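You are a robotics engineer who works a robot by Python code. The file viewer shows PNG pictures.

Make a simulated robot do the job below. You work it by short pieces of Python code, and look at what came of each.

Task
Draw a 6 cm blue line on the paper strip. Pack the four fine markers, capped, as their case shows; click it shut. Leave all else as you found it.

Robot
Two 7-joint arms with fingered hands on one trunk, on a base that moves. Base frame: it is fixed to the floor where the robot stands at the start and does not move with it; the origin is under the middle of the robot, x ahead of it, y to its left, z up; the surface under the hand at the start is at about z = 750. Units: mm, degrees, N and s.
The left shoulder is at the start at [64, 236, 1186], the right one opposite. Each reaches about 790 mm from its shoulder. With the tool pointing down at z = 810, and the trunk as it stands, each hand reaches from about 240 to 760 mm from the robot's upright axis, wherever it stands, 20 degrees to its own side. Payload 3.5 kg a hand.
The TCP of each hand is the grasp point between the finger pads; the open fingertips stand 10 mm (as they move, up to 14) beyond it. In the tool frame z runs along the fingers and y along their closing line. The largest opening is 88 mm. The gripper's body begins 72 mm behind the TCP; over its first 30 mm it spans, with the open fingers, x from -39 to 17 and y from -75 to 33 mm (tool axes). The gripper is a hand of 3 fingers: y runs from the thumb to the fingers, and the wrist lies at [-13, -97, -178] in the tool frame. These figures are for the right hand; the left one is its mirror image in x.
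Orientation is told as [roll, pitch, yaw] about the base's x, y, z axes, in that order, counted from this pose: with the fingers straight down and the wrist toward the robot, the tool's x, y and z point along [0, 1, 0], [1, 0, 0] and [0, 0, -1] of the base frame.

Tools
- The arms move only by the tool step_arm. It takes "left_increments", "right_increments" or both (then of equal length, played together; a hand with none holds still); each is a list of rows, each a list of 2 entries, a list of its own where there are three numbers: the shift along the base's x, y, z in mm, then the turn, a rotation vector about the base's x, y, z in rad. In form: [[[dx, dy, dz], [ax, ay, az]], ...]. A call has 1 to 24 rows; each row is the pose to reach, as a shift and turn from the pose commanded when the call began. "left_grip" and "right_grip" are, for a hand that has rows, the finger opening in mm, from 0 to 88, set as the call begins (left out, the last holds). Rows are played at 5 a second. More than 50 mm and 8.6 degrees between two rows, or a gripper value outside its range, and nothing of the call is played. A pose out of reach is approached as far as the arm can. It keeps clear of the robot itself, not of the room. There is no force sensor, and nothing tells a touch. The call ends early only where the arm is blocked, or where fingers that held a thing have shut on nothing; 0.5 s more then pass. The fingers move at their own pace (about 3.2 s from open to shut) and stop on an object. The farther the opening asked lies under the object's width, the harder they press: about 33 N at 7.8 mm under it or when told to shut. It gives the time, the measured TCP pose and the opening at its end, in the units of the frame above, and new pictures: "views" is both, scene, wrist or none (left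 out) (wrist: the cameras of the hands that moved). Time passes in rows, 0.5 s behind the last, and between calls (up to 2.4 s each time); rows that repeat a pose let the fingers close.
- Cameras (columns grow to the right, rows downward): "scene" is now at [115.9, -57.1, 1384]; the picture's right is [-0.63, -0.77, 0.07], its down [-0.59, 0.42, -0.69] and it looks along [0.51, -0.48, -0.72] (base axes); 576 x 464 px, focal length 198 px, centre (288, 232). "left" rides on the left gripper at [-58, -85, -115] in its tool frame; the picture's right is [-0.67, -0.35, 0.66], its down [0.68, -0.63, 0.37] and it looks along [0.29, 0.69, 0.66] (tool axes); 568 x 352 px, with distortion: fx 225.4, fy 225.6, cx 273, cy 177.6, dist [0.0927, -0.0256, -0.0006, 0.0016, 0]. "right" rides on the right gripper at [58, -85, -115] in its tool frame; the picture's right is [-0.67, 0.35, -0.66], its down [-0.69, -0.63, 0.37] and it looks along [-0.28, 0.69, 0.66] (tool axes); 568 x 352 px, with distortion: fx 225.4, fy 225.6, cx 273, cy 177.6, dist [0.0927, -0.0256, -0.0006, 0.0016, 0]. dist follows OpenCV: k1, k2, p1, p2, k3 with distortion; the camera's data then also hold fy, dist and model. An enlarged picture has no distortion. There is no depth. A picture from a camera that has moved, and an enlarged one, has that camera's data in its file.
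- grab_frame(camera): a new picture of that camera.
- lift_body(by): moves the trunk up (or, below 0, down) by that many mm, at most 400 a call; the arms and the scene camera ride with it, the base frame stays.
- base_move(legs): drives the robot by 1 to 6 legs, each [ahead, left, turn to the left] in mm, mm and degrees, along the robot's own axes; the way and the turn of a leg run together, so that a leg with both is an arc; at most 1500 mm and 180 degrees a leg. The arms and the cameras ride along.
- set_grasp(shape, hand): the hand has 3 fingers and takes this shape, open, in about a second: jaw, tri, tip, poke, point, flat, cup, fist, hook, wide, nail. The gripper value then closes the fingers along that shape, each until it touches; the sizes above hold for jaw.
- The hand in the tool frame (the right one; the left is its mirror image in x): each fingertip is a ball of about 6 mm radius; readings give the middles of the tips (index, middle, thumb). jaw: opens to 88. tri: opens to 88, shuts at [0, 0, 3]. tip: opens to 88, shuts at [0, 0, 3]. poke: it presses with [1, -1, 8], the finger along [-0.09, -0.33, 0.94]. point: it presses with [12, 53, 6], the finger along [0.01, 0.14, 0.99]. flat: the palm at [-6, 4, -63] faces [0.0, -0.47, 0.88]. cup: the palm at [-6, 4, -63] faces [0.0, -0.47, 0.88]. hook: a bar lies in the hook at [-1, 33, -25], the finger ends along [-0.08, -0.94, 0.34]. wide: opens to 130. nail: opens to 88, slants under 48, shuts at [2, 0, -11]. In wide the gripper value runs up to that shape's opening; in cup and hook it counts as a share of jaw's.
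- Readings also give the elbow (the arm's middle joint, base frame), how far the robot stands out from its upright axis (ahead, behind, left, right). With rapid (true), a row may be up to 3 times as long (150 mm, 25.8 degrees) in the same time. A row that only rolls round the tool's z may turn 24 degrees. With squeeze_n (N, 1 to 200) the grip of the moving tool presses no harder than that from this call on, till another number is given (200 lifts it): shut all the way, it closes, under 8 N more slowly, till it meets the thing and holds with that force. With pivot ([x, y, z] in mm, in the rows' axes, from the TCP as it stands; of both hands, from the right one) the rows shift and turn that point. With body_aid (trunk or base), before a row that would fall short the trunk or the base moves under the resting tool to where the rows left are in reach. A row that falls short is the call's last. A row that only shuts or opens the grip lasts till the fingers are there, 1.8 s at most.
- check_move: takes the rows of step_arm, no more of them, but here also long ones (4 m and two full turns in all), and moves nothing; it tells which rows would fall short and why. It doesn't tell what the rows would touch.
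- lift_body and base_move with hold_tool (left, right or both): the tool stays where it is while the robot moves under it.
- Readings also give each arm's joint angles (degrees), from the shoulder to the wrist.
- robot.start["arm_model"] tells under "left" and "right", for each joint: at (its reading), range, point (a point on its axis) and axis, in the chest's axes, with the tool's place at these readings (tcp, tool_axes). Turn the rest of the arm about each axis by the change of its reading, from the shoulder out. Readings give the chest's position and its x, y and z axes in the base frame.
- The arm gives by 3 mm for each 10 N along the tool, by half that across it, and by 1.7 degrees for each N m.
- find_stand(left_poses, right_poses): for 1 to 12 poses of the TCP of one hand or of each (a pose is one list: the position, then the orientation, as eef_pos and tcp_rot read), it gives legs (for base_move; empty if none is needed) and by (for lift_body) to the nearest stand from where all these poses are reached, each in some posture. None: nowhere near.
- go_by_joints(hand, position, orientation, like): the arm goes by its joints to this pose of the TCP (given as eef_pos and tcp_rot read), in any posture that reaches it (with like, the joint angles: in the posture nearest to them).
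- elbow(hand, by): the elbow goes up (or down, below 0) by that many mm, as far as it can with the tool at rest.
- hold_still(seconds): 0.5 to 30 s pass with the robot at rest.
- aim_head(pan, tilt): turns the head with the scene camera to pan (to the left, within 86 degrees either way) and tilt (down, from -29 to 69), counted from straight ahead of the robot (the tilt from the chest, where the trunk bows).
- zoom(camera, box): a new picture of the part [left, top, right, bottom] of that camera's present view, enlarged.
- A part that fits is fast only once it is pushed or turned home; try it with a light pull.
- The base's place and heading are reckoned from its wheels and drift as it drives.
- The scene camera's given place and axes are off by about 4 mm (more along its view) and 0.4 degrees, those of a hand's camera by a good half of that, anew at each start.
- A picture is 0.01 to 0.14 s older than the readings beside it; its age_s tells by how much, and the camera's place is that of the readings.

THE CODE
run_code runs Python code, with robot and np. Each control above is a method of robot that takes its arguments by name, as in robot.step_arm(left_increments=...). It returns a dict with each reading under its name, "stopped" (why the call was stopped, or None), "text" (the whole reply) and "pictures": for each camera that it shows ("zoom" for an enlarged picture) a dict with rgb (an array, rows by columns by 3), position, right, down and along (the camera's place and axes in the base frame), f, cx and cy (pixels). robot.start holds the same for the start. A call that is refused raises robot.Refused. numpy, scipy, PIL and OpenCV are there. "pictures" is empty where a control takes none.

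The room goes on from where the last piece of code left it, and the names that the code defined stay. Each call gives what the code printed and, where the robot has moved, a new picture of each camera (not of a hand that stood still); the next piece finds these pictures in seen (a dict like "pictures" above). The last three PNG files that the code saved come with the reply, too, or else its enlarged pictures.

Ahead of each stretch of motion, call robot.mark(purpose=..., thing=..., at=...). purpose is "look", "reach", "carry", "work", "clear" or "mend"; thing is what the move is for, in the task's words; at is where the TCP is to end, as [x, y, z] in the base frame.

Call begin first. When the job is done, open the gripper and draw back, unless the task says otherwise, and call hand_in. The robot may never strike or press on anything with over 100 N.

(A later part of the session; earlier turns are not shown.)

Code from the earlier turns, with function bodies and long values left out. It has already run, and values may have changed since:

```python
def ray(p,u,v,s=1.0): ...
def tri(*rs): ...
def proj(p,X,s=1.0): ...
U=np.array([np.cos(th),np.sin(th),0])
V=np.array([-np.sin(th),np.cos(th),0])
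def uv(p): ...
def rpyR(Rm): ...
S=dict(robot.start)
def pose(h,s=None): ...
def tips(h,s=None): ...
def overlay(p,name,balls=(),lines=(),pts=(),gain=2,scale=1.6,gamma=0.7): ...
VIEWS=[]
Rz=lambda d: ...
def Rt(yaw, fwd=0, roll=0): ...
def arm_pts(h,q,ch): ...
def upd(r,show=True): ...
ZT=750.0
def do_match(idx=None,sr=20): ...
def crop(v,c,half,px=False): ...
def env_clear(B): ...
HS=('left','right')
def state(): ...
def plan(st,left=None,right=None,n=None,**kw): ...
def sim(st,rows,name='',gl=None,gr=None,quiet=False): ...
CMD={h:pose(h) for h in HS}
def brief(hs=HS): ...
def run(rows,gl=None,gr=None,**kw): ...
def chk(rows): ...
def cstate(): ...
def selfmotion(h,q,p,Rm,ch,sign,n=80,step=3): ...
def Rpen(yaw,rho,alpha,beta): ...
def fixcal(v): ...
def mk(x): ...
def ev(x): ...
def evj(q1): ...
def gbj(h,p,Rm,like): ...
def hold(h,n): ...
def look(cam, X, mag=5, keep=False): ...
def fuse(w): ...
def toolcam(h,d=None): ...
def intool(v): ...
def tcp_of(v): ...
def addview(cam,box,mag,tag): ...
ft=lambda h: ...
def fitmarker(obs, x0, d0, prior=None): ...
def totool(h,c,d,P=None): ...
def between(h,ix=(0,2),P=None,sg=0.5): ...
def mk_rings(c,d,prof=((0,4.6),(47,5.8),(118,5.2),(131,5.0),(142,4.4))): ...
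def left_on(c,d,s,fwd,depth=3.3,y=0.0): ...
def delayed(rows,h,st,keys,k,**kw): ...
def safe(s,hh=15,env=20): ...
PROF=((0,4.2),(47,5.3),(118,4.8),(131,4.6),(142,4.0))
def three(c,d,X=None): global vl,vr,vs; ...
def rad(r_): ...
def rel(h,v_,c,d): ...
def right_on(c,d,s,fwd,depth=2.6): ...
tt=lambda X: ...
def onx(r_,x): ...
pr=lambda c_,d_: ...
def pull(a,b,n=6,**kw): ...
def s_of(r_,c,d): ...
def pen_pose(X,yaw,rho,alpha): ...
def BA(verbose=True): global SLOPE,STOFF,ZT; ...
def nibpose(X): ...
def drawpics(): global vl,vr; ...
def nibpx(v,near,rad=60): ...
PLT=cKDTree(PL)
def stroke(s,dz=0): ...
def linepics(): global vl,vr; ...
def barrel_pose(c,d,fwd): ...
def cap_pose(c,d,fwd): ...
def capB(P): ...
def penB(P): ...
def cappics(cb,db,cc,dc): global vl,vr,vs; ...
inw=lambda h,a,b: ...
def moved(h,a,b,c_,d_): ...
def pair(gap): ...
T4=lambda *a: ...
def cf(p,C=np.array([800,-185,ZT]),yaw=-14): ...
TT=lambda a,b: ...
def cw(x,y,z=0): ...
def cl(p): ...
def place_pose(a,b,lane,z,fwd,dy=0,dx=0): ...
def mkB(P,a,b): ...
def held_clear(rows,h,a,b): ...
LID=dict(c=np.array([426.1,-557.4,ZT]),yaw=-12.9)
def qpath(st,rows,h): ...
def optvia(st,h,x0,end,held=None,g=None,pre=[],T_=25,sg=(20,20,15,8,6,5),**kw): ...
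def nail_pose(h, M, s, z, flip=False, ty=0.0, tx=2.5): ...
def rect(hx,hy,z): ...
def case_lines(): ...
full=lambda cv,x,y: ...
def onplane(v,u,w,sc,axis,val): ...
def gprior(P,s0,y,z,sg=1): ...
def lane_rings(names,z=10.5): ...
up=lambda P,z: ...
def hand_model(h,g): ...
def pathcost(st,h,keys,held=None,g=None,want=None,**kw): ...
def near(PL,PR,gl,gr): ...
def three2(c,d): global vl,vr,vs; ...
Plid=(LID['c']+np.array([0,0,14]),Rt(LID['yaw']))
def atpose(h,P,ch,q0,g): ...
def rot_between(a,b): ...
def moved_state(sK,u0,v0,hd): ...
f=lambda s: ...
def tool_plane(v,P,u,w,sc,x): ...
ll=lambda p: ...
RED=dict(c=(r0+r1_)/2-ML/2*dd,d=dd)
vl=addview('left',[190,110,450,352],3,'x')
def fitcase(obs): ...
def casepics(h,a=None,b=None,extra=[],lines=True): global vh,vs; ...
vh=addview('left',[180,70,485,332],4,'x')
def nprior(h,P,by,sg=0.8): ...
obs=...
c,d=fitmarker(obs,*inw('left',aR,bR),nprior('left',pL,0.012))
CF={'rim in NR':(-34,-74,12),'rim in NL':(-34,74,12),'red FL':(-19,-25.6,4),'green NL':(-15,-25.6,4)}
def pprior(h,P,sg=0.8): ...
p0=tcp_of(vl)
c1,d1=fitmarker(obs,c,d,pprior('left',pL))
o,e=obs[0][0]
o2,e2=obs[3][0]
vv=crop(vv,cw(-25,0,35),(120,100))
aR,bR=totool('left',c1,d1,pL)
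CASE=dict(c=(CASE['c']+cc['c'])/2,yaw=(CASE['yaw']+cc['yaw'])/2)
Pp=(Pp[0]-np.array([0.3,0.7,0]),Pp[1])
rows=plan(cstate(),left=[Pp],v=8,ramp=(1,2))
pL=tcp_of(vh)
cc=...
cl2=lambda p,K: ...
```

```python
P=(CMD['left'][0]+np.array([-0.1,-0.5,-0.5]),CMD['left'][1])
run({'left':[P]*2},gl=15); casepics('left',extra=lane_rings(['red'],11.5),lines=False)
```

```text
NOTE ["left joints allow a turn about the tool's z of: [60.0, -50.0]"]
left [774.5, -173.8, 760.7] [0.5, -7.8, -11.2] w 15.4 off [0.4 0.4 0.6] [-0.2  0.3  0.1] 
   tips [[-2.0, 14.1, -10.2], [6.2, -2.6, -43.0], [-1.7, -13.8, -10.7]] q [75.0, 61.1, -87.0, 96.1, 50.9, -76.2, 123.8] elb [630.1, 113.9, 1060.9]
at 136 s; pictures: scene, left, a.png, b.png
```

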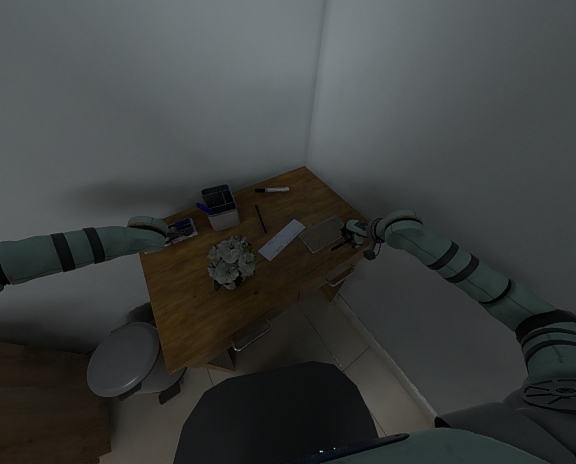

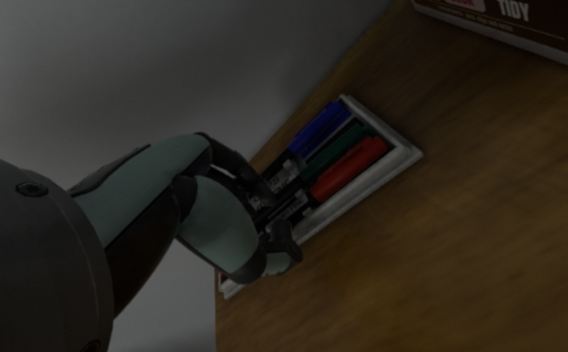

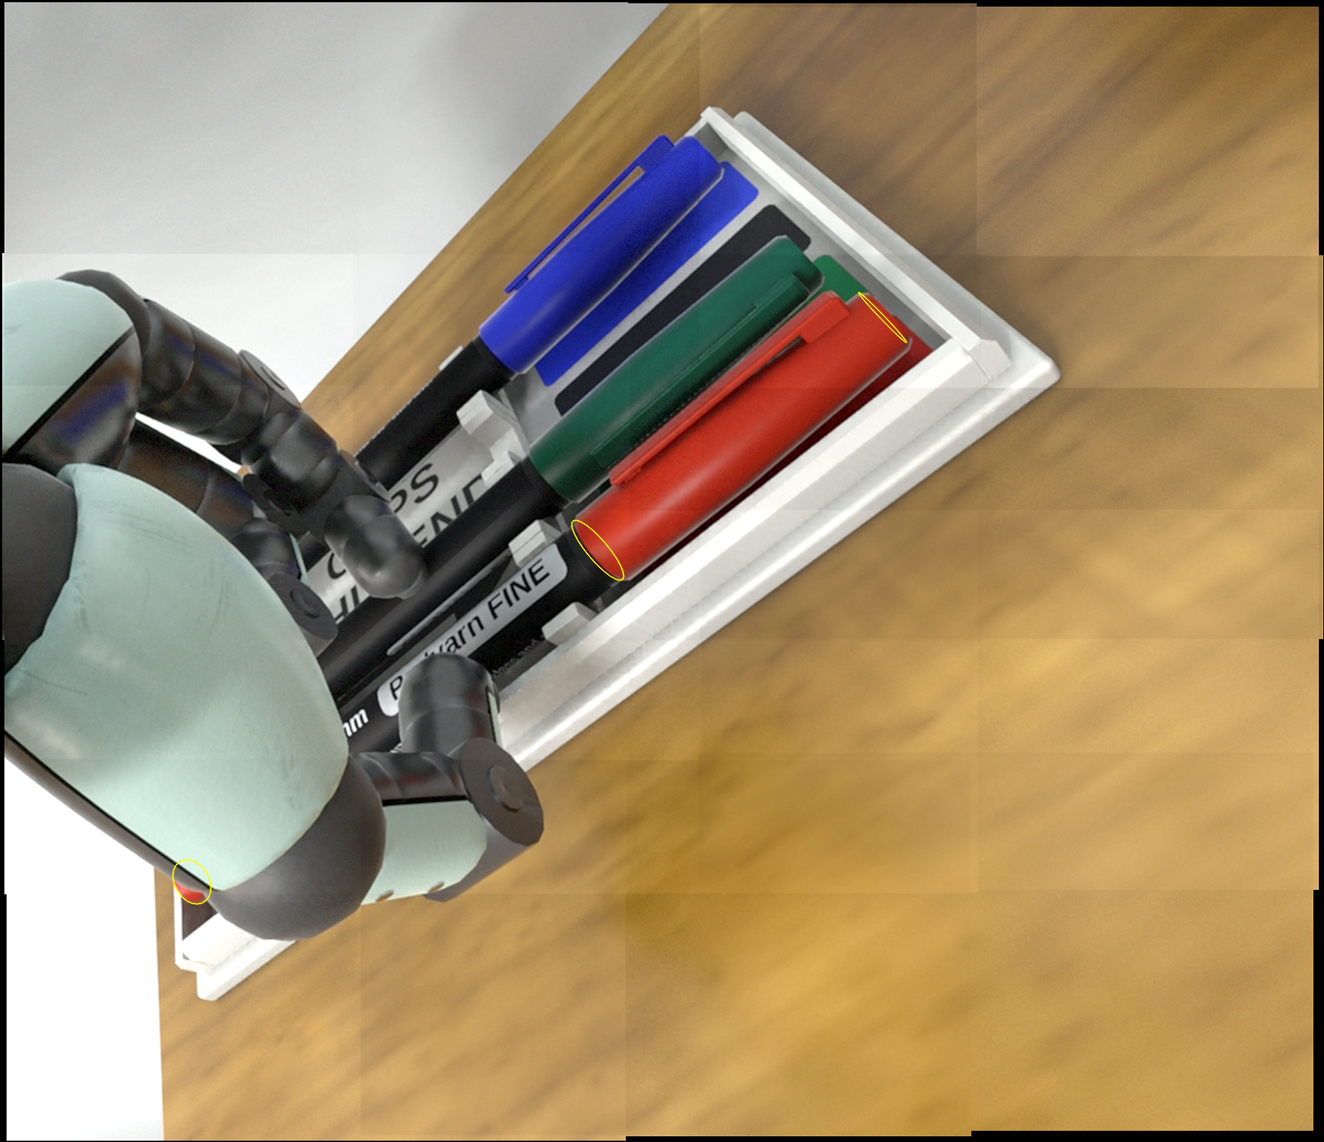

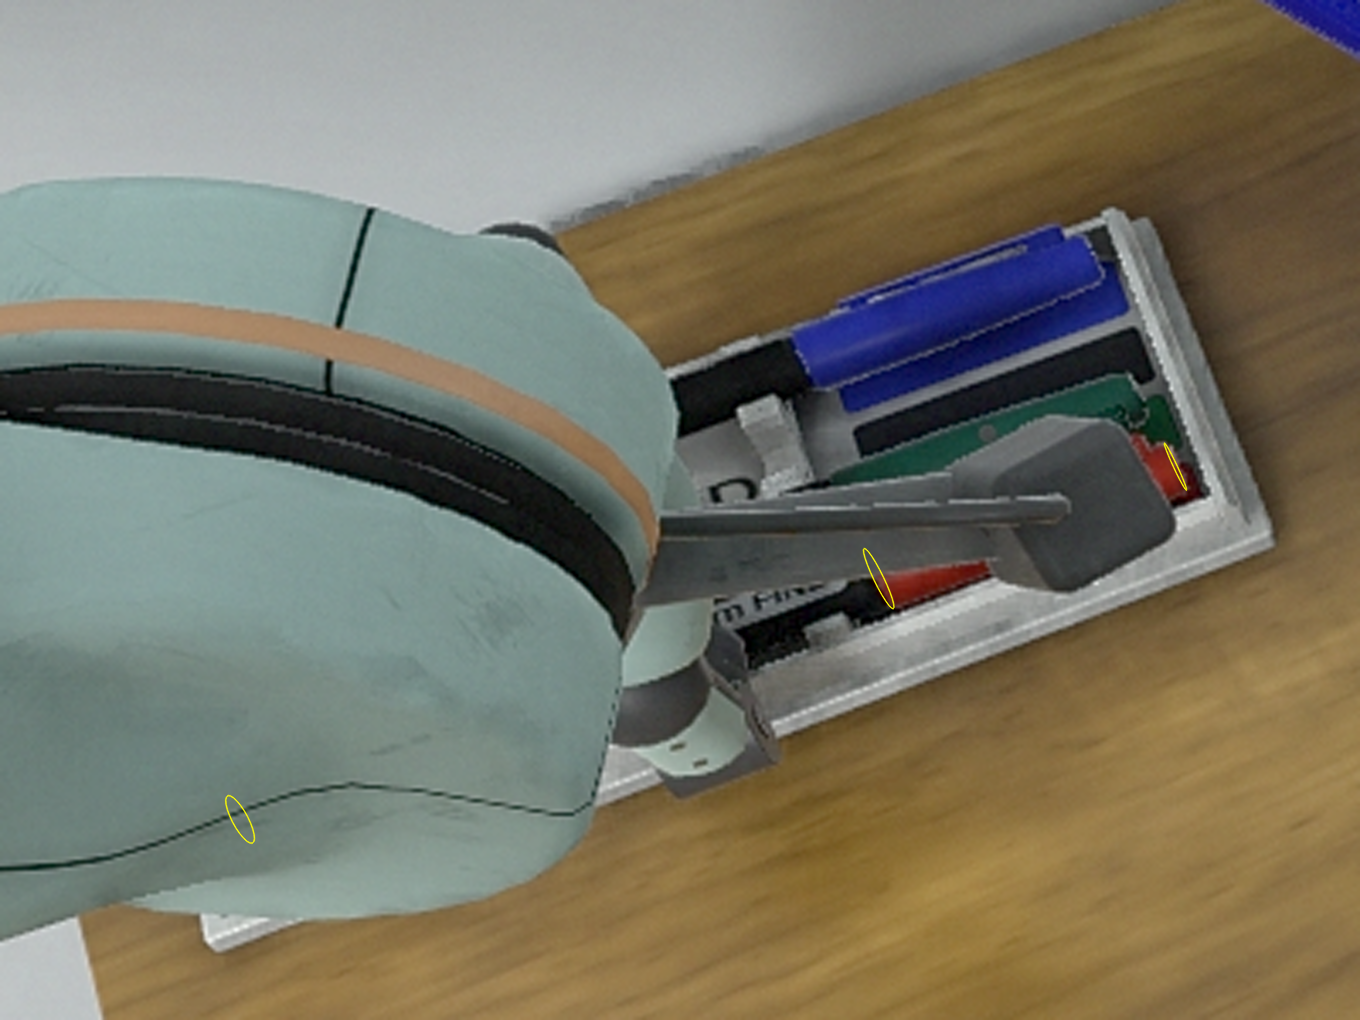

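```python
aK=np.array([-70.8,0.6,-12.0]); bK=np.array([1.,-0.04,0.01]); bK/=np.linalg.norm(bK)
st=cstate(); PL0=CMD['left']; PR0=CMD['right']
def raise_elbow(s,h,by):
    z0=arm_pts(h,s['q'][h],s['ch'])[1][2]; q=s['q'][h]
    for qq in selfmotion(h,q,*s['P'][h],s['ch'],1 if by>0 else -1,n=60,step=2):
        q=qq
        if abs(arm_pts(h,qq,s['ch'])[1][2]-z0)>=abs(by): break
    s=dict(s); s['q']=dict(s['q'],**{h:q}); return s
def turn_clear(s,u0,v0,hd):
    x0,y0,h0=S['robot x, y, heading']; uu,vv_=uv(np.array([x0,y0,0]))[:2]; m={h:{} for h in HS}
    for t in np.linspace(0,1,9):
        z=moved_state(s,uu+(u0-uu)*t,vv_+(v0-vv_)*t,h0+(hd-h0)*t); z=sim(z,{'right':[z['P']['right']]},quiet=True)
        for h in HS:
            for k,x in z['mins'][h].items(): m[h][k]=min(m[h].get(k,1e9),x)
        for k,x in env_clear(np.r_[mkB(z['P']['right'],aK,bK),[[0,0,3000,10]]]).items(): m['right'][k]=min(m['right'][k],x)
    print('turn',{h:{k:round(x) for k,x in m[h].items() if x<100} for h in HS},'ends',z['P']['right'][0].round(),rpyR(z['P']['right'][1]).round(),'left',uv(z['P']['left'][0]).round(),uv(arm_pts('left',z['q']['left'],z['ch'])[1]).round()); return z
PLpark=(np.array([610,-130,960.]),Rt(-40,10))
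Pkb=place_pose(aK,bK,'black',23,0)
for PRt,B in [((np.array([470,-530,965.]),Rt(-35,0)),(150,-10,-7)),((np.array([520,-540,965.]),Rt(-40,0)),(140,-10,-5)),((np.array([520,-540,965.]),Rt(-40,0)),(129,-16,-4))]:
    r1=plan(st,left=[up(PL0,90),PLpark],right=[up(PR0,30),PRt]); s1=sim(st,r1,'withdraw')
    s2=turn_clear(s1,*B)
    r3=plan(s2,right=[(np.array([765,-165,965.]),Rt(-15,0)),up(Pkb,25)]); s3=sim(s2,r3,'to case'); held_clear(r3,'right',aK,bK)
    s2e=raise_elbow(s2,'right',80); s3=sim(s2e,r3,'to case, elbow up')
    s4=sim(s3,plan(s3,right=[Pkb]),'down')
    r5=plan(s4,right=[up(Pkb,190),(np.array([520,-480,960.]),Rt(-13,0)),up(Plid,50),Plid]); s5=sim(s4,r5,'to lid')
    print()
```

```text
== withdraw: 11 rows, hand-hand 288
  left err 0.1 dq 31 q [  43.   68.  -19.  144.   82. -112.  100.] elb [ 596.  219. 1017.] {'plant': 75, 'holder': 68, 'bwall': 67, 'desk': 37}
  right err 0.1 dq 7 q [  66.   52.  -32.  109.   86. -115.   89.] elb [ 134. -566. 1024.] {'rwall': 41, 'desk': 54}
turn {'left': {}, 'right': {'holder': 91, 'rwall': 55}} ends [ 687. -292.  965.] [ 0.  0. -5.] left [571. 251. 960.] [ 328.  501. 1017.]
== to case: 11 rows, hand-hand 188
  right err 0.2 dq 7 q [ 73.  21. -53.  61.  51. -85.  89.] elb [ 474. -338.  979.] {'plant': 14, 'holder': 64, 'bwall': 32, 'desk': 50}
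  held {'holder': 51, 'bwall': 70}
== to case, elbow up: 11 rows, hand-hand 188
  right err 0.1 dq 7 q [ 81.  25. -71.  61.  62. -78.  95.] elb [ 487. -348. 1018.] {'plant': 44, 'holder': 64, 'bwall': 32, 'desk': 50}
== down: 3 rows, hand-hand 225
  right err 0.2 dq 2 q [ 79.  23. -72.  58.  59. -74.  94.] elb [ 485. -340. 1006.] {'plant': 27, 'holder': 59, 'bwall': 32, 'desk': 25}
== to lid: 24 rows, hand-hand 207
  right err 0.2 dq 17 q [  58.  112. -103.  123.   -4.  -23.  121.] elb [ 179. -578. 1185.] {'plant': 35, 'holder': 61, 'rwall': 52, 'bwall': 32, 'desk': 27}

== withdraw: 11 rows, hand-hand 281
  left err 0.1 dq 31 q [  43.   68.  -19.  144.   82. -112.  100.] elb [ 596.  219. 1017.] {'plant': 75, 'holder': 68, 'bwall': 67, 'desk': 37}
  right err 0.1 dq 7 q [  71.   43.  -34.   96.   80. -116.   89.] elb [ 183. -546. 1023.] {'rwall': 46, 'desk': 56}
turn {'left': {}, 'right': {'holder': 88, 'rwall': 84, 'bwall': 88}} ends [ 734. -253.  965.] [ 0.  0. -8.] left [551. 265. 960.] [ 300.  507. 1017.]
== to case: 10 rows, hand-hand 211
  right err 0.1 dq 7 q [ 71.  22. -50.  61.  50. -85.  88.] elb [ 471. -334.  976.] {'plant': 10, 'holder': 64, 'bwall': 32, 'desk': 50}
  held {'holder': 50, 'bwall': 70}
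== to case, elbow up: 10 rows, hand-hand 211
  right err 0.1 dq 6 q [ 80.  28. -70.  61.  62. -77.  95.] elb [ 486. -346. 1019.] {'plant': 43, 'holder': 64, 'bwall': 32, 'desk': 50}
== down: 3 rows, hand-hand 247
  right err 0.2 dq 2 q [ 79.  26. -71.  58.  59. -73.  94.] elb [ 484. -338. 1007.] {'plant': 27, 'holder': 59, 'bwall': 32, 'desk': 25}
== to lid: 24 rows, hand-hand 231
  right err 0.2 dq 18 q [  65.  114. -112.  122.   -7.  -23.  124.] elb [ 182. -573. 1187.] {'plant': 35, 'holder': 61, 'rwall': 57, 'bwall': 32, 'desk': 27}

== withdraw: 11 rows, hand-hand 281
  left err 0.1 dq 31 q [  43.   68.  -19.  144.   82. -112.  100.] elb [ 596.  219. 1017.] {'plant': 75, 'holder': 68, 'bwall': 67, 'desk': 37}
  right err 0.1 dq 7 q [  71.   43.  -34.   96.   80. -116.   89.] elb [ 183. -546. 1023.] {'rwall': 46, 'desk': 56}
turn {'left': {}, 'right': {'holder': 88, 'rwall': 84, 'bwall': 98}} ends [ 725. -247.  965.] [ 0.  0. -7.] left [535. 266. 960.] [ 280.  504. 1017.]
== to case: 10 rows, hand-hand 221
  right err 0.1 dq 7 q [ 72.  22. -50.  57.  50. -83.  86.] elb [ 467. -328.  980.] {'plant': 11, 'holder': 64, 'bwall': 32, 'desk': 50}
  held {'holder': 50, 'bwall': 70}
== to case, elbow up: 10 rows, hand-hand 221
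  right err 0.1 dq 7 q [ 81.  27. -70.  57.  62. -76.  93.] elb [ 480. -339. 1020.] {'plant': 42, 'holder': 64, 'bwall': 32, 'desk': 50}
== down: 3 rows, hand-hand 258
  right err 0.2 dq 2 q [ 79.  25. -71.  54.  60. -72.  92.] elb [ 478. -330. 1008.] {'plant': 26, 'holder': 59, 'bwall': 32, 'desk': 25}
== to lid: 24 rows, hand-hand 242
  right err 0.2 dq 17 q [  62.  113. -108.  122.   -5.  -23.  124.] elb [ 182. -576. 1187.] {'plant': 34, 'holder': 61, 'rwall': 54, 'bwall': 32, 'desk': 27}
at 136 s; pictures: none, as the robot has not moved
```

```python
PLpark=(np.array([690,-175,900.]),Rt(-35,15))
PRt=(np.array([520,-545,965.]),Rt(-44,0))
r1=plan(st,left=[up(PL0,70),PLpark],right=[up(PR0,30),PRt]); s1=sim(st,r1,'withdraw')
for B in [(129,-16,-4),(129,-16,-10),(145,-20,-10)]:
    s2=turn_clear(s1,*B)
    for eb in (0,100):
        se=raise_elbow(s2,'right',eb) if eb else s2; out=[]
        for nm,P in [('k0',Pkb),('k-10',place_pose(aK,bK,'black',23,-10)),('lid',(cw(0,0,20),Rt(-16))),('lid+15',(cw(0,15,20),Rt(-16))),('lid r',(cw(0,0,20),Rt(-16,0,-15))),('lid -r',(cw(0,0,20),Rt(-16,0,15))),('lid f',(cw(0,0,20),Rt(-16,-5,0)))]:
            s3=sim(se,plan(se,right=[(np.array([765,-165,965.]),Rt(-15,0)),up(P,25),P]),quiet=True); out.append((nm,round(s3['mins']['right']['plant']),round(s3['err']['right'])))
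        print(B,eb,round(arm_pts('right',se['q']['right'],se['ch'])[1][2]),out)
```

```text
== withdraw: 10 rows, hand-hand 264
  left err 0.2 dq 6 q [ 83.  80. -83. 128.  50. -74. 112.] elb [ 621.  187. 1134.] {'plant': 74, 'holder': 68, 'bwall': 67, 'desk': 34}
  right err 0.2 dq 9 q [  72.   42.  -34.   95.   80. -119.   93.] elb [ 187. -544. 1023.] {'rwall': 46, 'desk': 57}
turn {'left': {'plant': 86, 'holder': 92}, 'right': {'holder': 88, 'rwall': 86, 'bwall': 94}} ends [ 728. -251.  965.] [  0.   0. -11.] left [624. 291. 900.] [ 320.  498. 1134.]
(129, -16, -4) 0 1023 [('k0', -1, 0), ('k-10', 14, 0), ('lid', 1, 0), ('lid+15', -1, 0), ('lid r', 10, 0), ('lid -r', -4, 0), ('lid f', 5, 0)]
(129, -16, -4) 100 1125 [('k0', 33, 0), ('k-10', 40, 0), ('lid', 37, 0), ('lid+15', 37, 0), ('lid r', 42, 0), ('lid -r', 30, 0), ('lid f', 43, 0)]
turn {'left': {'plant': 86, 'holder': 92}, 'right': {'holder': 89, 'rwall': 86}} ends [ 703. -313.  965.] [  0.   0. -17.] left [653. 237. 900.] [ 373.  476. 1134.]
(129, -16, -10) 0 1023 [('k0', 12, 0), ('k-10', 38, 8), ('lid', 10, 0), ('lid+15', 13, 0), ('lid r', 32, 0), ('lid -r', -4, 0), ('lid f', 19, 0)]
(129, -16, -10) 100 1125 [('k0', 31, 0), ('k-10', 42, 9), ('lid', 34, 0), ('lid+15', 36, 0), ('lid r', 41, 0), ('lid -r', 22, 0), ('lid f', 40, 0)]
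turn {'left': {'plant': 86, 'holder': 92}, 'right': {'holder': 88, 'rwall': 86, 'bwall': 88}} ends [ 718. -320.  965.] [  0.   0. -17.] left [669. 233. 900.] [ 389.  472. 1134.]
(145, -20, -10) 0 1023 [('k0', 4, 0), ('k-10', 29, 0), ('lid', 5, 0), ('lid+15', 5, 0), ('lid r', 20, 0), ('lid -r', -2, 0), ('lid f', 11, 0)]
(145, -20, -10) 100 1125 [('k0', 31, 0), ('k-10', 41, 0), ('lid', 35, 0), ('lid+15', 36, 0), ('lid r', 41, 0), ('lid -r', 27, 0), ('lid f', 41, 0)]
at 136 s; pictures: none, as the robot has not moved
```

```python
x0,y0,h0=S['robot x, y, heading']; o=np.array([x0,y0,0]); TURN=28
PRt=(o+Rz(-TURN)@(np.array([765,-205,962.])-o),Rt(-16-TURN,0)); print(PRt[0])
r1=plan(st,left=[up(PL0,70),PLpark],right=[up(PR0,40),PRt]); s1=sim(st,r1,'withdraw'); held_clear(r1,'right',aK,bK)
print([(P[0]-PL0[0]).round() for P in r1['left'][:4]],[round(mkB(P,aK,bK)[:,2].min()-ZT) for P in r1['right'][:5]])
u0,v0=uv(o)[:2]; s2=turn_clear(s1,u0,v0,h0+TURN)
P=place_pose(aK,bK,'black',24,-8); r3=plan(s2,right=[up(P,110),up(P,25)]); s3=sim(s2,r3,'down'); held_clear(r3,'right',aK,bK); sim(s3,{'right':[P]},'place')
if safe(s1) and chk(r1):
    robot.mark(purpose='carry',thing='black marker',at=[float(x) for x in PRt[0]])
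    run(r1)
```

```text
[ 613.8 -487.5  962. ]
== withdraw: 12 rows, hand-hand 200
  left err 0.1 dq 4 q [ 83.  80. -83. 128.  50. -74. 112.] elb [ 621.  187. 1134.] {'plant': 74, 'holder': 68, 'bwall': 67, 'desk': 32}
  right err 0.1 dq 9 q [  82.   25.  -38.   74.   69. -114.   91.] elb [ 273. -483. 1036.] {'rwall': 48, 'desk': 58}
  held {}
[array([0., 0., 6.]), array([ 0.,  0., 19.]), array([-0., -0., 38.]), array([-4., -0., 57.])] [54, 75, 96, 115, 133]
turn {'left': {'plant': 86, 'holder': 92}, 'right': {'plant': 88, 'holder': 86, 'bwall': 67}} ends [ 765. -205.  962.] [  0.   0. -16.] left [648. 249. 900.] [ 362.  481. 1134.]
== down: 8 rows, hand-hand 179
  right err 0.2 dq 9 q [ 82.   9. -46.  32.  56. -77.  71.] elb [ 463. -277. 1013.] {'plant': 35, 'holder': 68, 'bwall': 30, 'desk': 48}
  held {'holder': 54, 'bwall': 70}
== place: 1 rows, hand-hand 184
  right err 0.2 dq 8 q [ 83.   6. -48.  24.  54. -70.  67.] elb [ 462. -260. 1012.] {'plant': 30, 'holder': 62, 'bwall': 30, 'desk': 23}
every row is in reach
NOTE ["left joints allow a turn about the tool's z of: [40.0, -40.0]", "right joints allow a turn about the tool's z of: [60.0, -90.0]"]
left [690.9, -174.6, 900.8] [0.1, -15.0, -34.5] w 15.7 off [0.9 0.4 0.8] [ 0.1 -0.1  0.5] 
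   tips [[-2.0, 14.1, -10.2], [7.2, -3.7, -40.3], [-1.7, -13.8, -10.7]] q [82.8, 80.1, -82.2, 128.5, 50.2, -75.0, 112.5] elb [618.8, 188.1, 1137.7]
right [614.3, -487.8, 963.3] [0.1, -0.1, -44.0] w 5.3 off [ 0.5 -0.3  1.3] [ 0.  -0.1  0. ] 
   tips [[3.1, 8.0, -10.0], [-7.2, -2.6, -48.2], [2.1, -9.9, -13.2]] q [81.5, 24.4, -37.4, 75.0, 68.8, -115.2, 91.3] elb [268.7, -484.6, 1036.3]
at 140 s; pictures: scene, right, left
```

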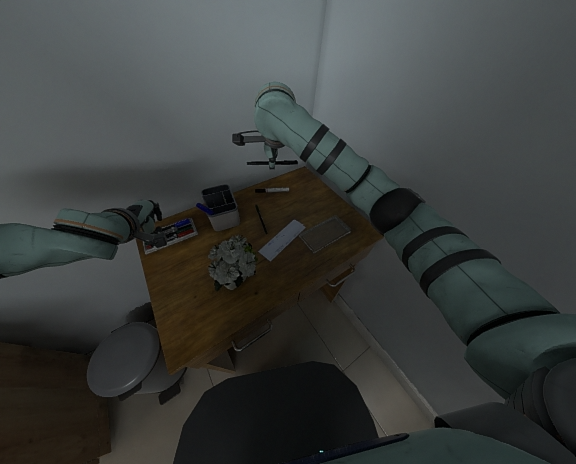

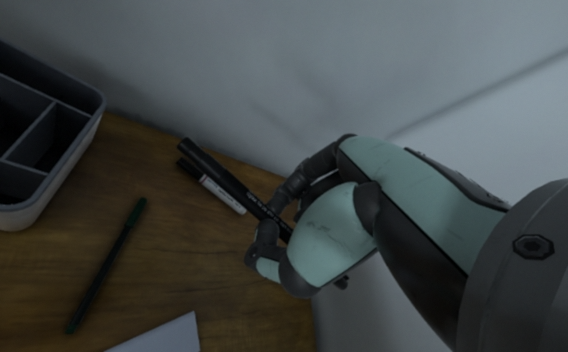

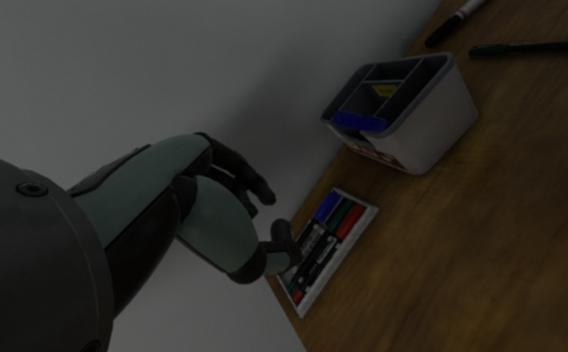

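```python
vK=addview('right',[150,120,380,330],3,'x'); VIEWS.pop()
vKs=look('scene',pose('right')[0],6); vKs=crop(vKs,pose('right')[0],(200,120))
robot.mark(purpose='carry',thing='black marker',at=[772.,-208.,962.])
r=upd(robot.base_move(legs=[[8,0,TURN]]),False); print([l for l in r['text'].split('\n') if not l.startswith(('left_','right_'))])
STAND=2
for h in HS: CMD[h]=pose(h)
brief()
sc=r['pictures']['scene']; print(proj(sc,[cw(0,0),LID['c'],np.r_[(428*U+88*V)[:2],750],np.r_[(900*U-632*V)[:2],750],np.r_[(428*U-632*V)[:2],750]]))
overlay(vK,'a.png',scale=1.5,gain=3); overlay(vKs,'b.png',scale=3)
```

```text
['clock: 142.1', 'trunk travel left (down, up): [-183.0, 272.0]', 'robot x, y, heading: [127.4, -46.3, -8.8]', 'stands out: [706.0, 252.0, 556.0, 336.0]', 'chest position: [159.6, -51.0, 1104.0]', 'chest axes: [[0.969, -0.1482, -0.1979], [0.1509, 0.9885, -0.0013], [0.1959, -0.0286, 0.9802]]', 'head pan, tilt: [-10.0, 41.1]']
left [693.6, 106.5, 900.1] [0.0, -15.0, -6.7] w 15.7 off [0. 0. 0.] [0. 0. 0.] 
   tips [[-2.0, 14.1, -10.2], [7.2, -3.7, -40.3], [-1.7, -13.8, -10.7]] q [82.7, 80.3, -82.1, 128.5, 50.3, -74.8, 112.4] elb [455.7, 395.0, 1139.6]
right [772.6, -205.9, 963.4] [-0.1, -0.2, -16.2] w 3.8 off [0. 0. 0.] [0. 0. 0.] 
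   tips [[2.8, 5.9, -10.4], [-7.2, -2.6, -48.2], [1.9, -11.2, -11.3]] q [81.5, 24.4, -37.4, 75.0, 68.8, -115.2, 91.3] elb [465.7, -364.4, 1036.1]
[[265.8 215.5]
 [414.2 274.9]
 [231.4 332.9]
 [410.6 192.4]
 [491.3 304. ]]
at 142 s; pictures: scene, right, left, a.png, b.png
```

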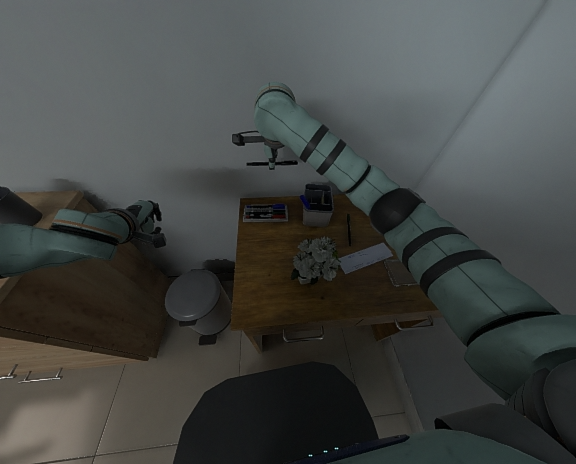

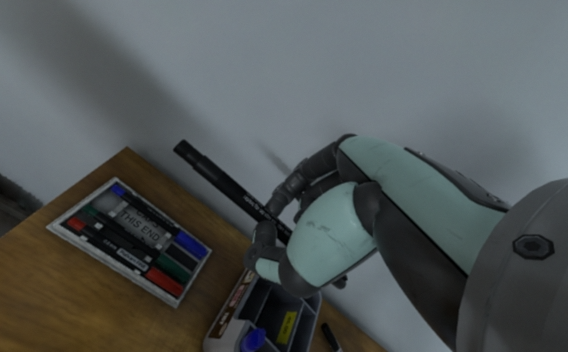

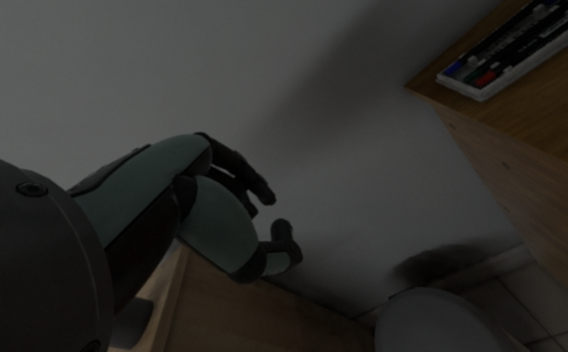

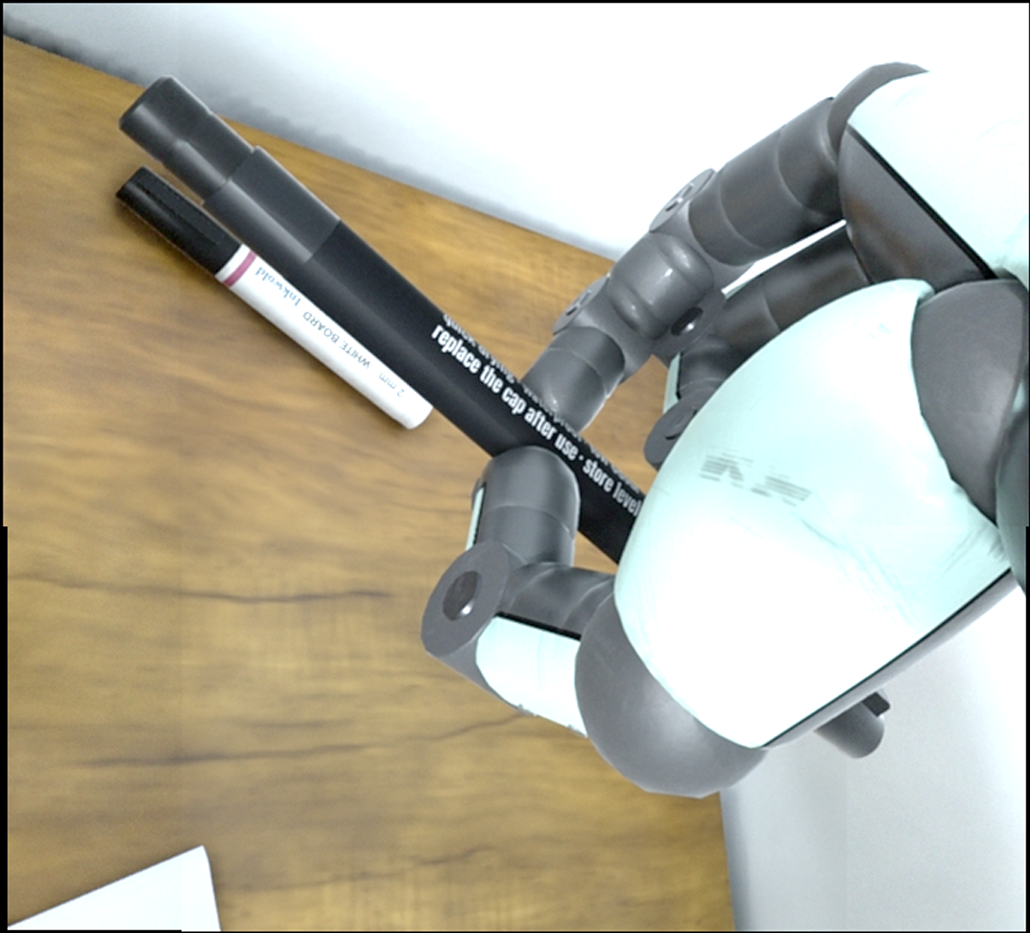

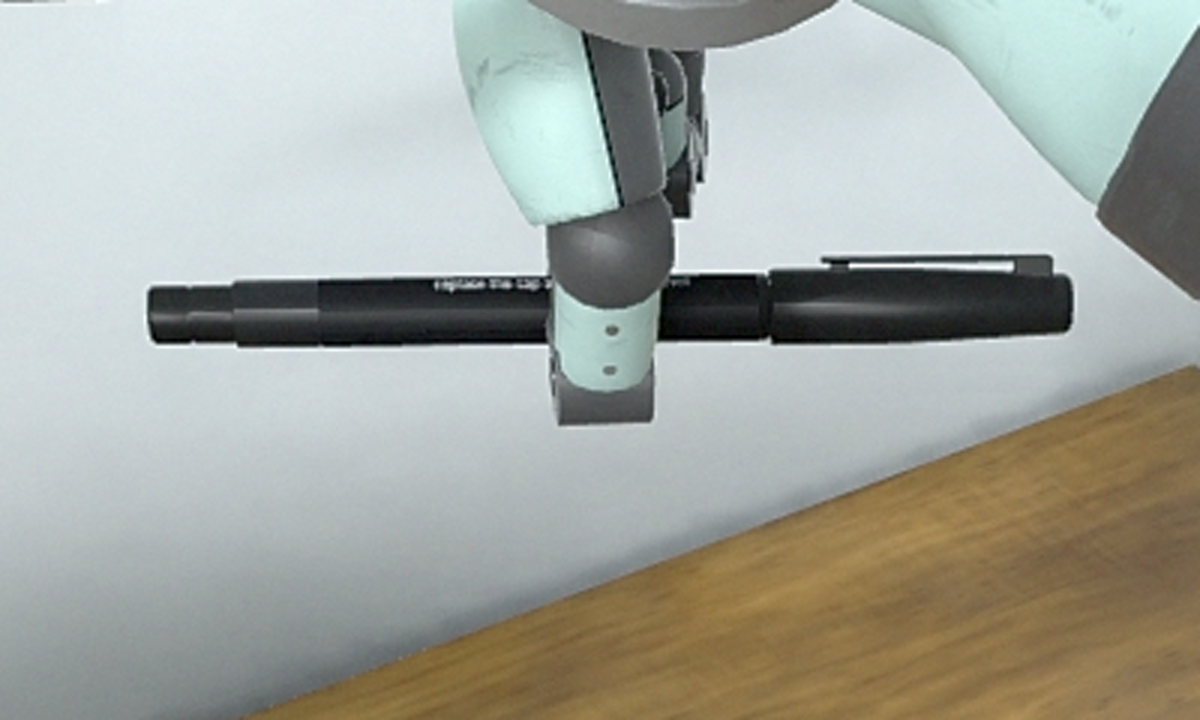

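```python
n0=len(VIEWS)
vA=addview('scene',[220,180,440,330],5,'B scene'); vB=addview('right',[0,130,260,352],3,'B right'); vC=addview('left',[400,0,568,160],4,'B left')
do_match([n0,n0+1,n0+2],20); BA()
s_=STOFF[1]; c0=np.array([500,-400,0]); mv=lambda p:Rz(s_[2])@(p-c0)+c0+np.r_[s_[:2],0]
CASE=dict(c=mv(CASE['c']),yaw=CASE['yaw']+s_[2]); LID=dict(c=mv(LID['c']),yaw=LID['yaw']+s_[2]); print(CASE,LID)
overlay(vA,'b.png',lines=case_lines(),pts=[mv(p) for p in PLT.data[::7]],scale=1.3,gain=1.8)
overlay(vB,'a.png',lines=case_lines(),scale=1.5,gain=2)
overlay(vC,'c.png',lines=case_lines(),scale=1.8,gain=4)
```

```text
scene [-2.24  3.48 -1.59 -0.28  0.02 -0.  ] [0.45 0.44 0.55 0.04 0.05 0.05]
left [ 0.67  0.36 -2.97 -0.11 -0.15 -0.13] [0.29 0.27 0.36 0.05 0.05 0.05]
right [ 0.21 -1.96  4.43  0.03 -0.14  0.09] [0.31 0.3  0.42 0.06 0.06 0.05]
ZT 749.81 +- 0.36 slope permille [0.3 0.1] stands {0: array([-1.1, -1.9, -0.4]), 1: array([0.4, 1.1, 0. ])} rms 0.29 view noise rms 0.36 matches/view [129   0  56 720  37   0]
{'c': array([ 793.8, -183.6,  749.8]), 'yaw': np.float64(-15.739898793646692)} {'c': array([ 426.7, -556.4,  749.8]), 'yaw': np.float64(-12.855961296616629)}
at 142 s; pictures: b.png, a.png, c.png
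```

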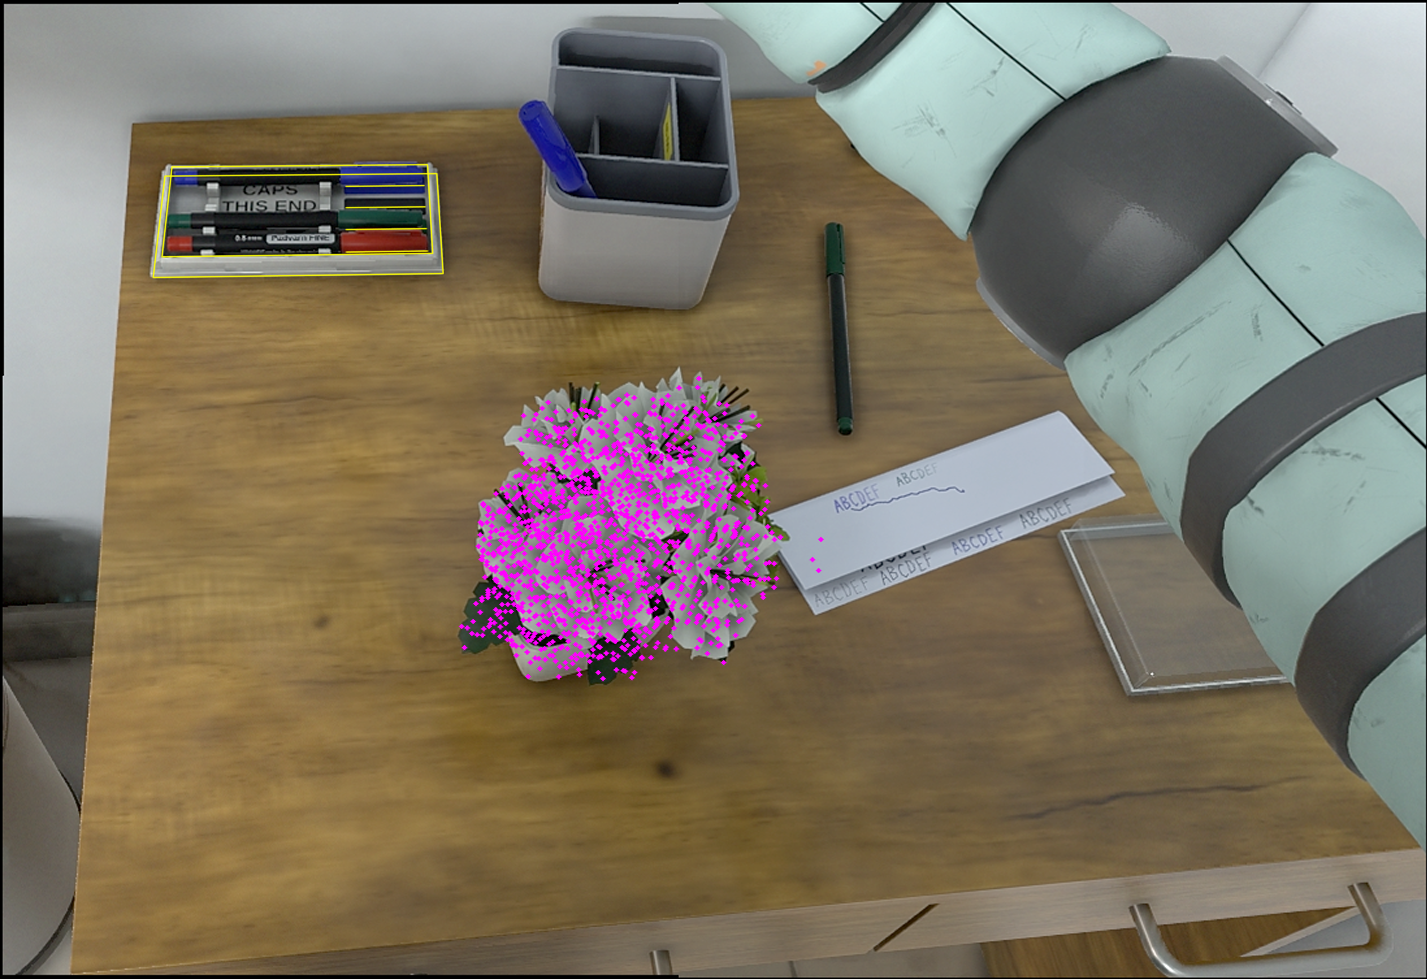

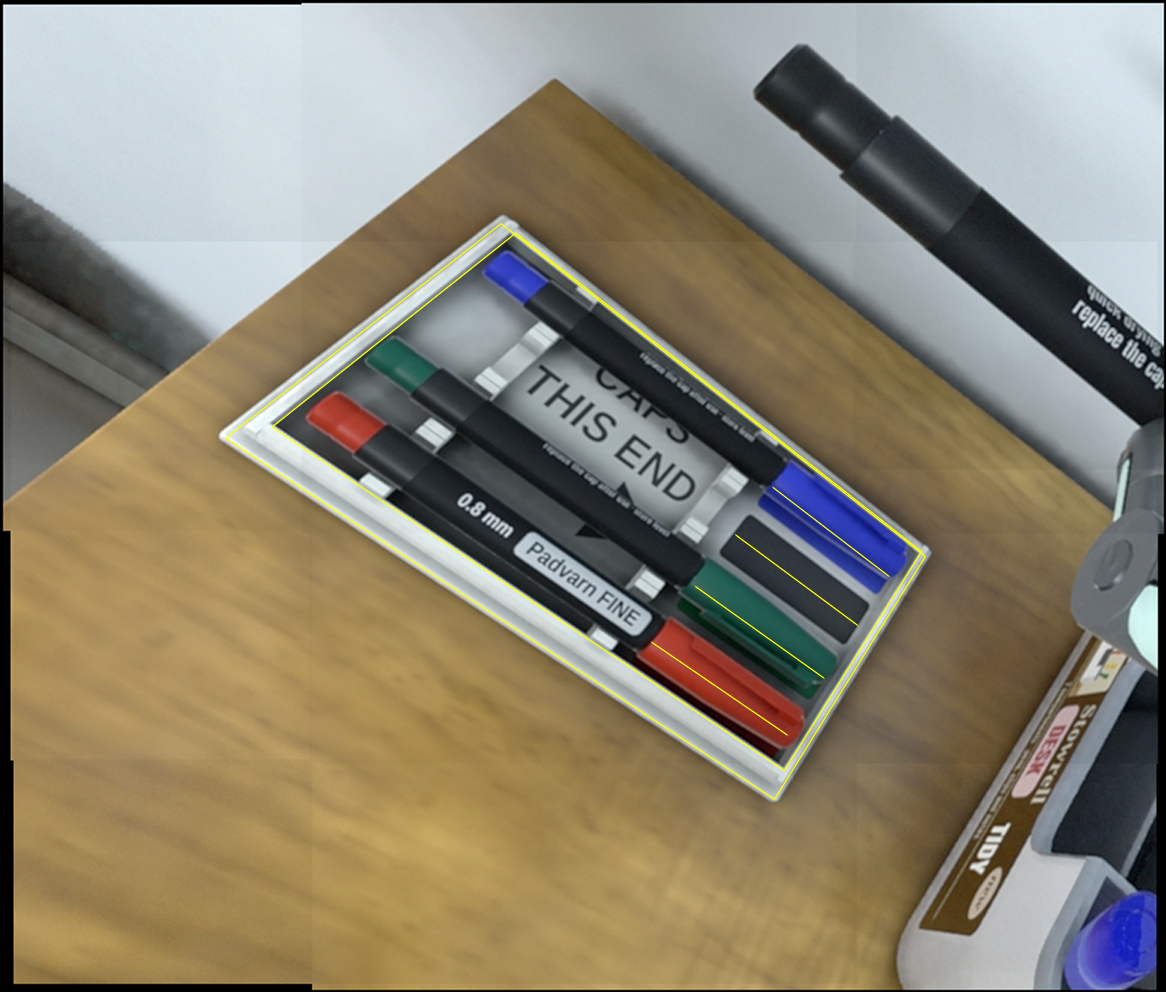

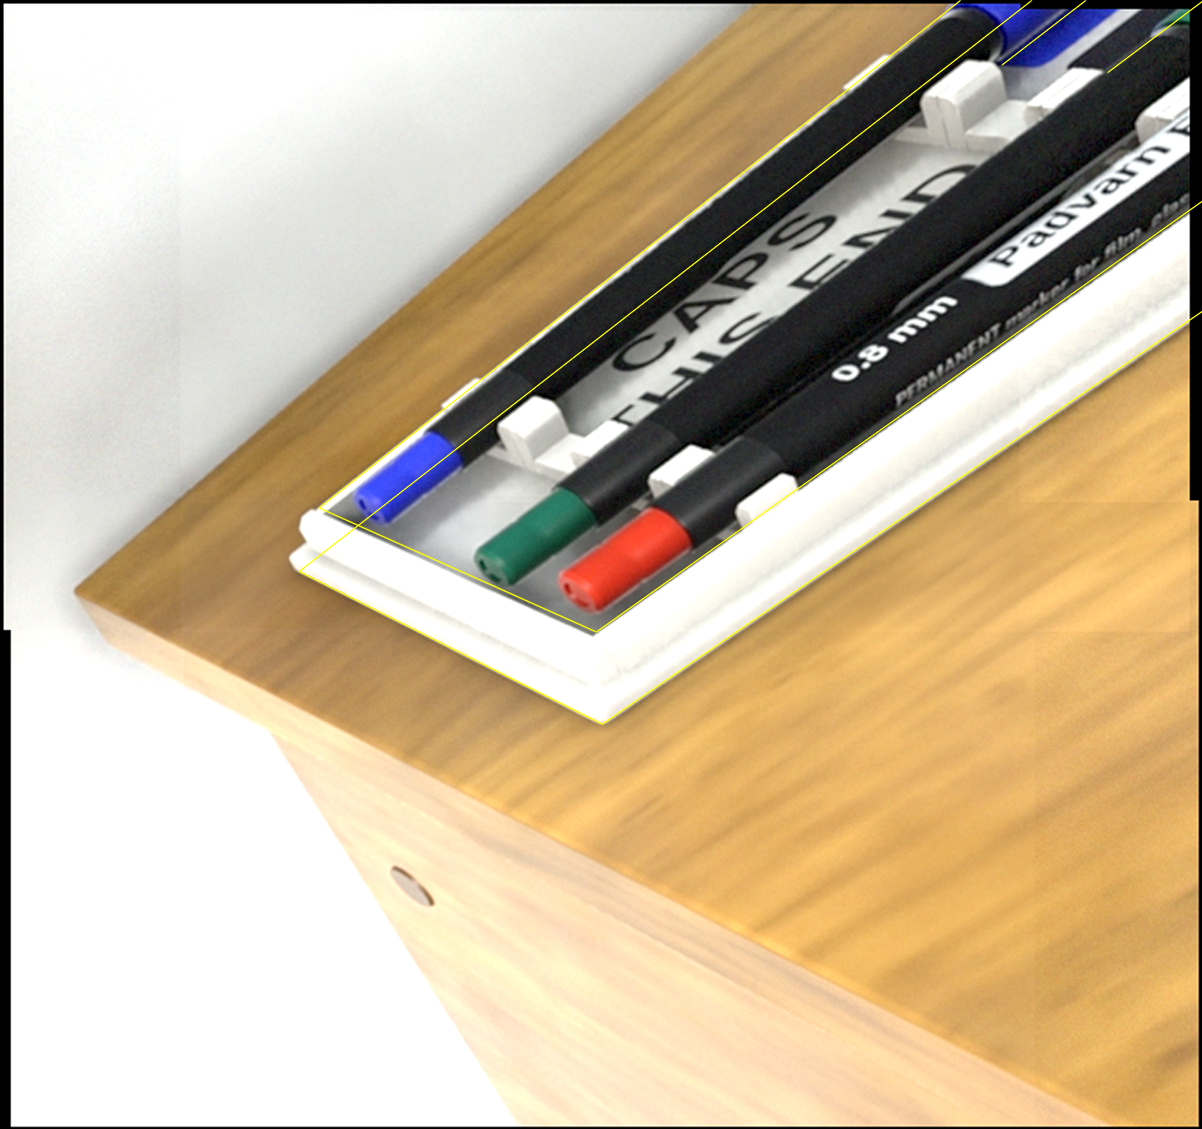

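```python
pK=tcp_of(vK)
c,d=fitmarker([(ray(vK,143,100,1.5),141,0.4),(ray(vK,865,733,1.5),0,0.6),(ray(vK,400,338,1.5),None,0.5),(ray(vKs,148,315,3),141,1),(ray(vKs,1072,302,3),0,1),(ray(vKs,770,307,3),47,1)],pK[0]+pK[1]@aK,pK[1]@bK,pprior('right',pK))
aK,bK=totool('right',c,d,pK); print(aK,bK*100)
st=cstate(); Ppre=place_pose(aK,bK,'black',45,-7)
rows=plan(st,right=[up(Ppre,85),Ppre]); s3=sim(st,rows,'down'); m=held_clear(rows,'right',aK,bK); sim(s3,{'right':[up(Ppre,-21)]},'place')
if safe(s3) and chk(rows):
    robot.mark(purpose='carry',thing='black marker',at=[float(x) for x in Ppre[0]])
    run(rows); sim(state(),{'right':[up(Ppre,-21)]},'place')
def endpic(L=[],name='c.png',box=[410,0,568,130],gain=3):
    global ve
    ve=addview('left',box,5,'x'); VIEWS.pop(); overlay(ve,name,lines=L,scale=1.6,gain=gain)
casepics('right',aK,bK); P=tcp_of(vh); endpic(case_lines()+mk_rings(P[0]+P[1]@aK,P[1]@bK,PROF[:4]+((141,4),)))
```

```text
fit resid 1.52
[-72.5   1.3 -10.2] [99.9 -4.6 -1. ]
== down: 8 rows, hand-hand 172
  right err 0.2 dq 8 q [ 80.   9. -47.  36.  54. -79.  74.] elb [ 467. -282. 1006.] {'plant': 29, 'holder': 72, 'bwall': 31, 'desk': 45}
  held {'holder': 55, 'bwall': 70}
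== place: 1 rows, hand-hand 177
  right err 0.0 dq 6 q [ 80.   7. -48.  30.  52. -74.  72.] elb [ 465. -271. 1004.] {'plant': 23, 'holder': 67, 'bwall': 31, 'desk': 24}
every row is in reach
NOTE ["right joints allow a turn about the tool's z of: [10.0, -50.0]"]
right [803.6, -185.7, 783.4] [-0.9, 6.8, -18.1] w 3.6 off [ 0.4 -1.4 -0.3] [-0.  -0.2  0.3] 
   tips [[2.8, 5.9, -10.4], [-7.2, -2.6, -48.2], [2.0, -12.0, -10.5]] q [79.4, 9.7, -45.7, 38.8, 52.6, -81.4, 74.9] elb [462.4, -287.9, 999.2]
== place: 1 rows, hand-hand 176
  right err 0.1 dq 8 q [ 80.   7. -47.  31.  51. -74.  71.] elb [ 465. -271. 1002.] {'plant': 22, 'holder': 67, 'bwall': 31, 'desk': 24}
at 145 s; pictures: scene, right, a.png, b.png, c.png
```

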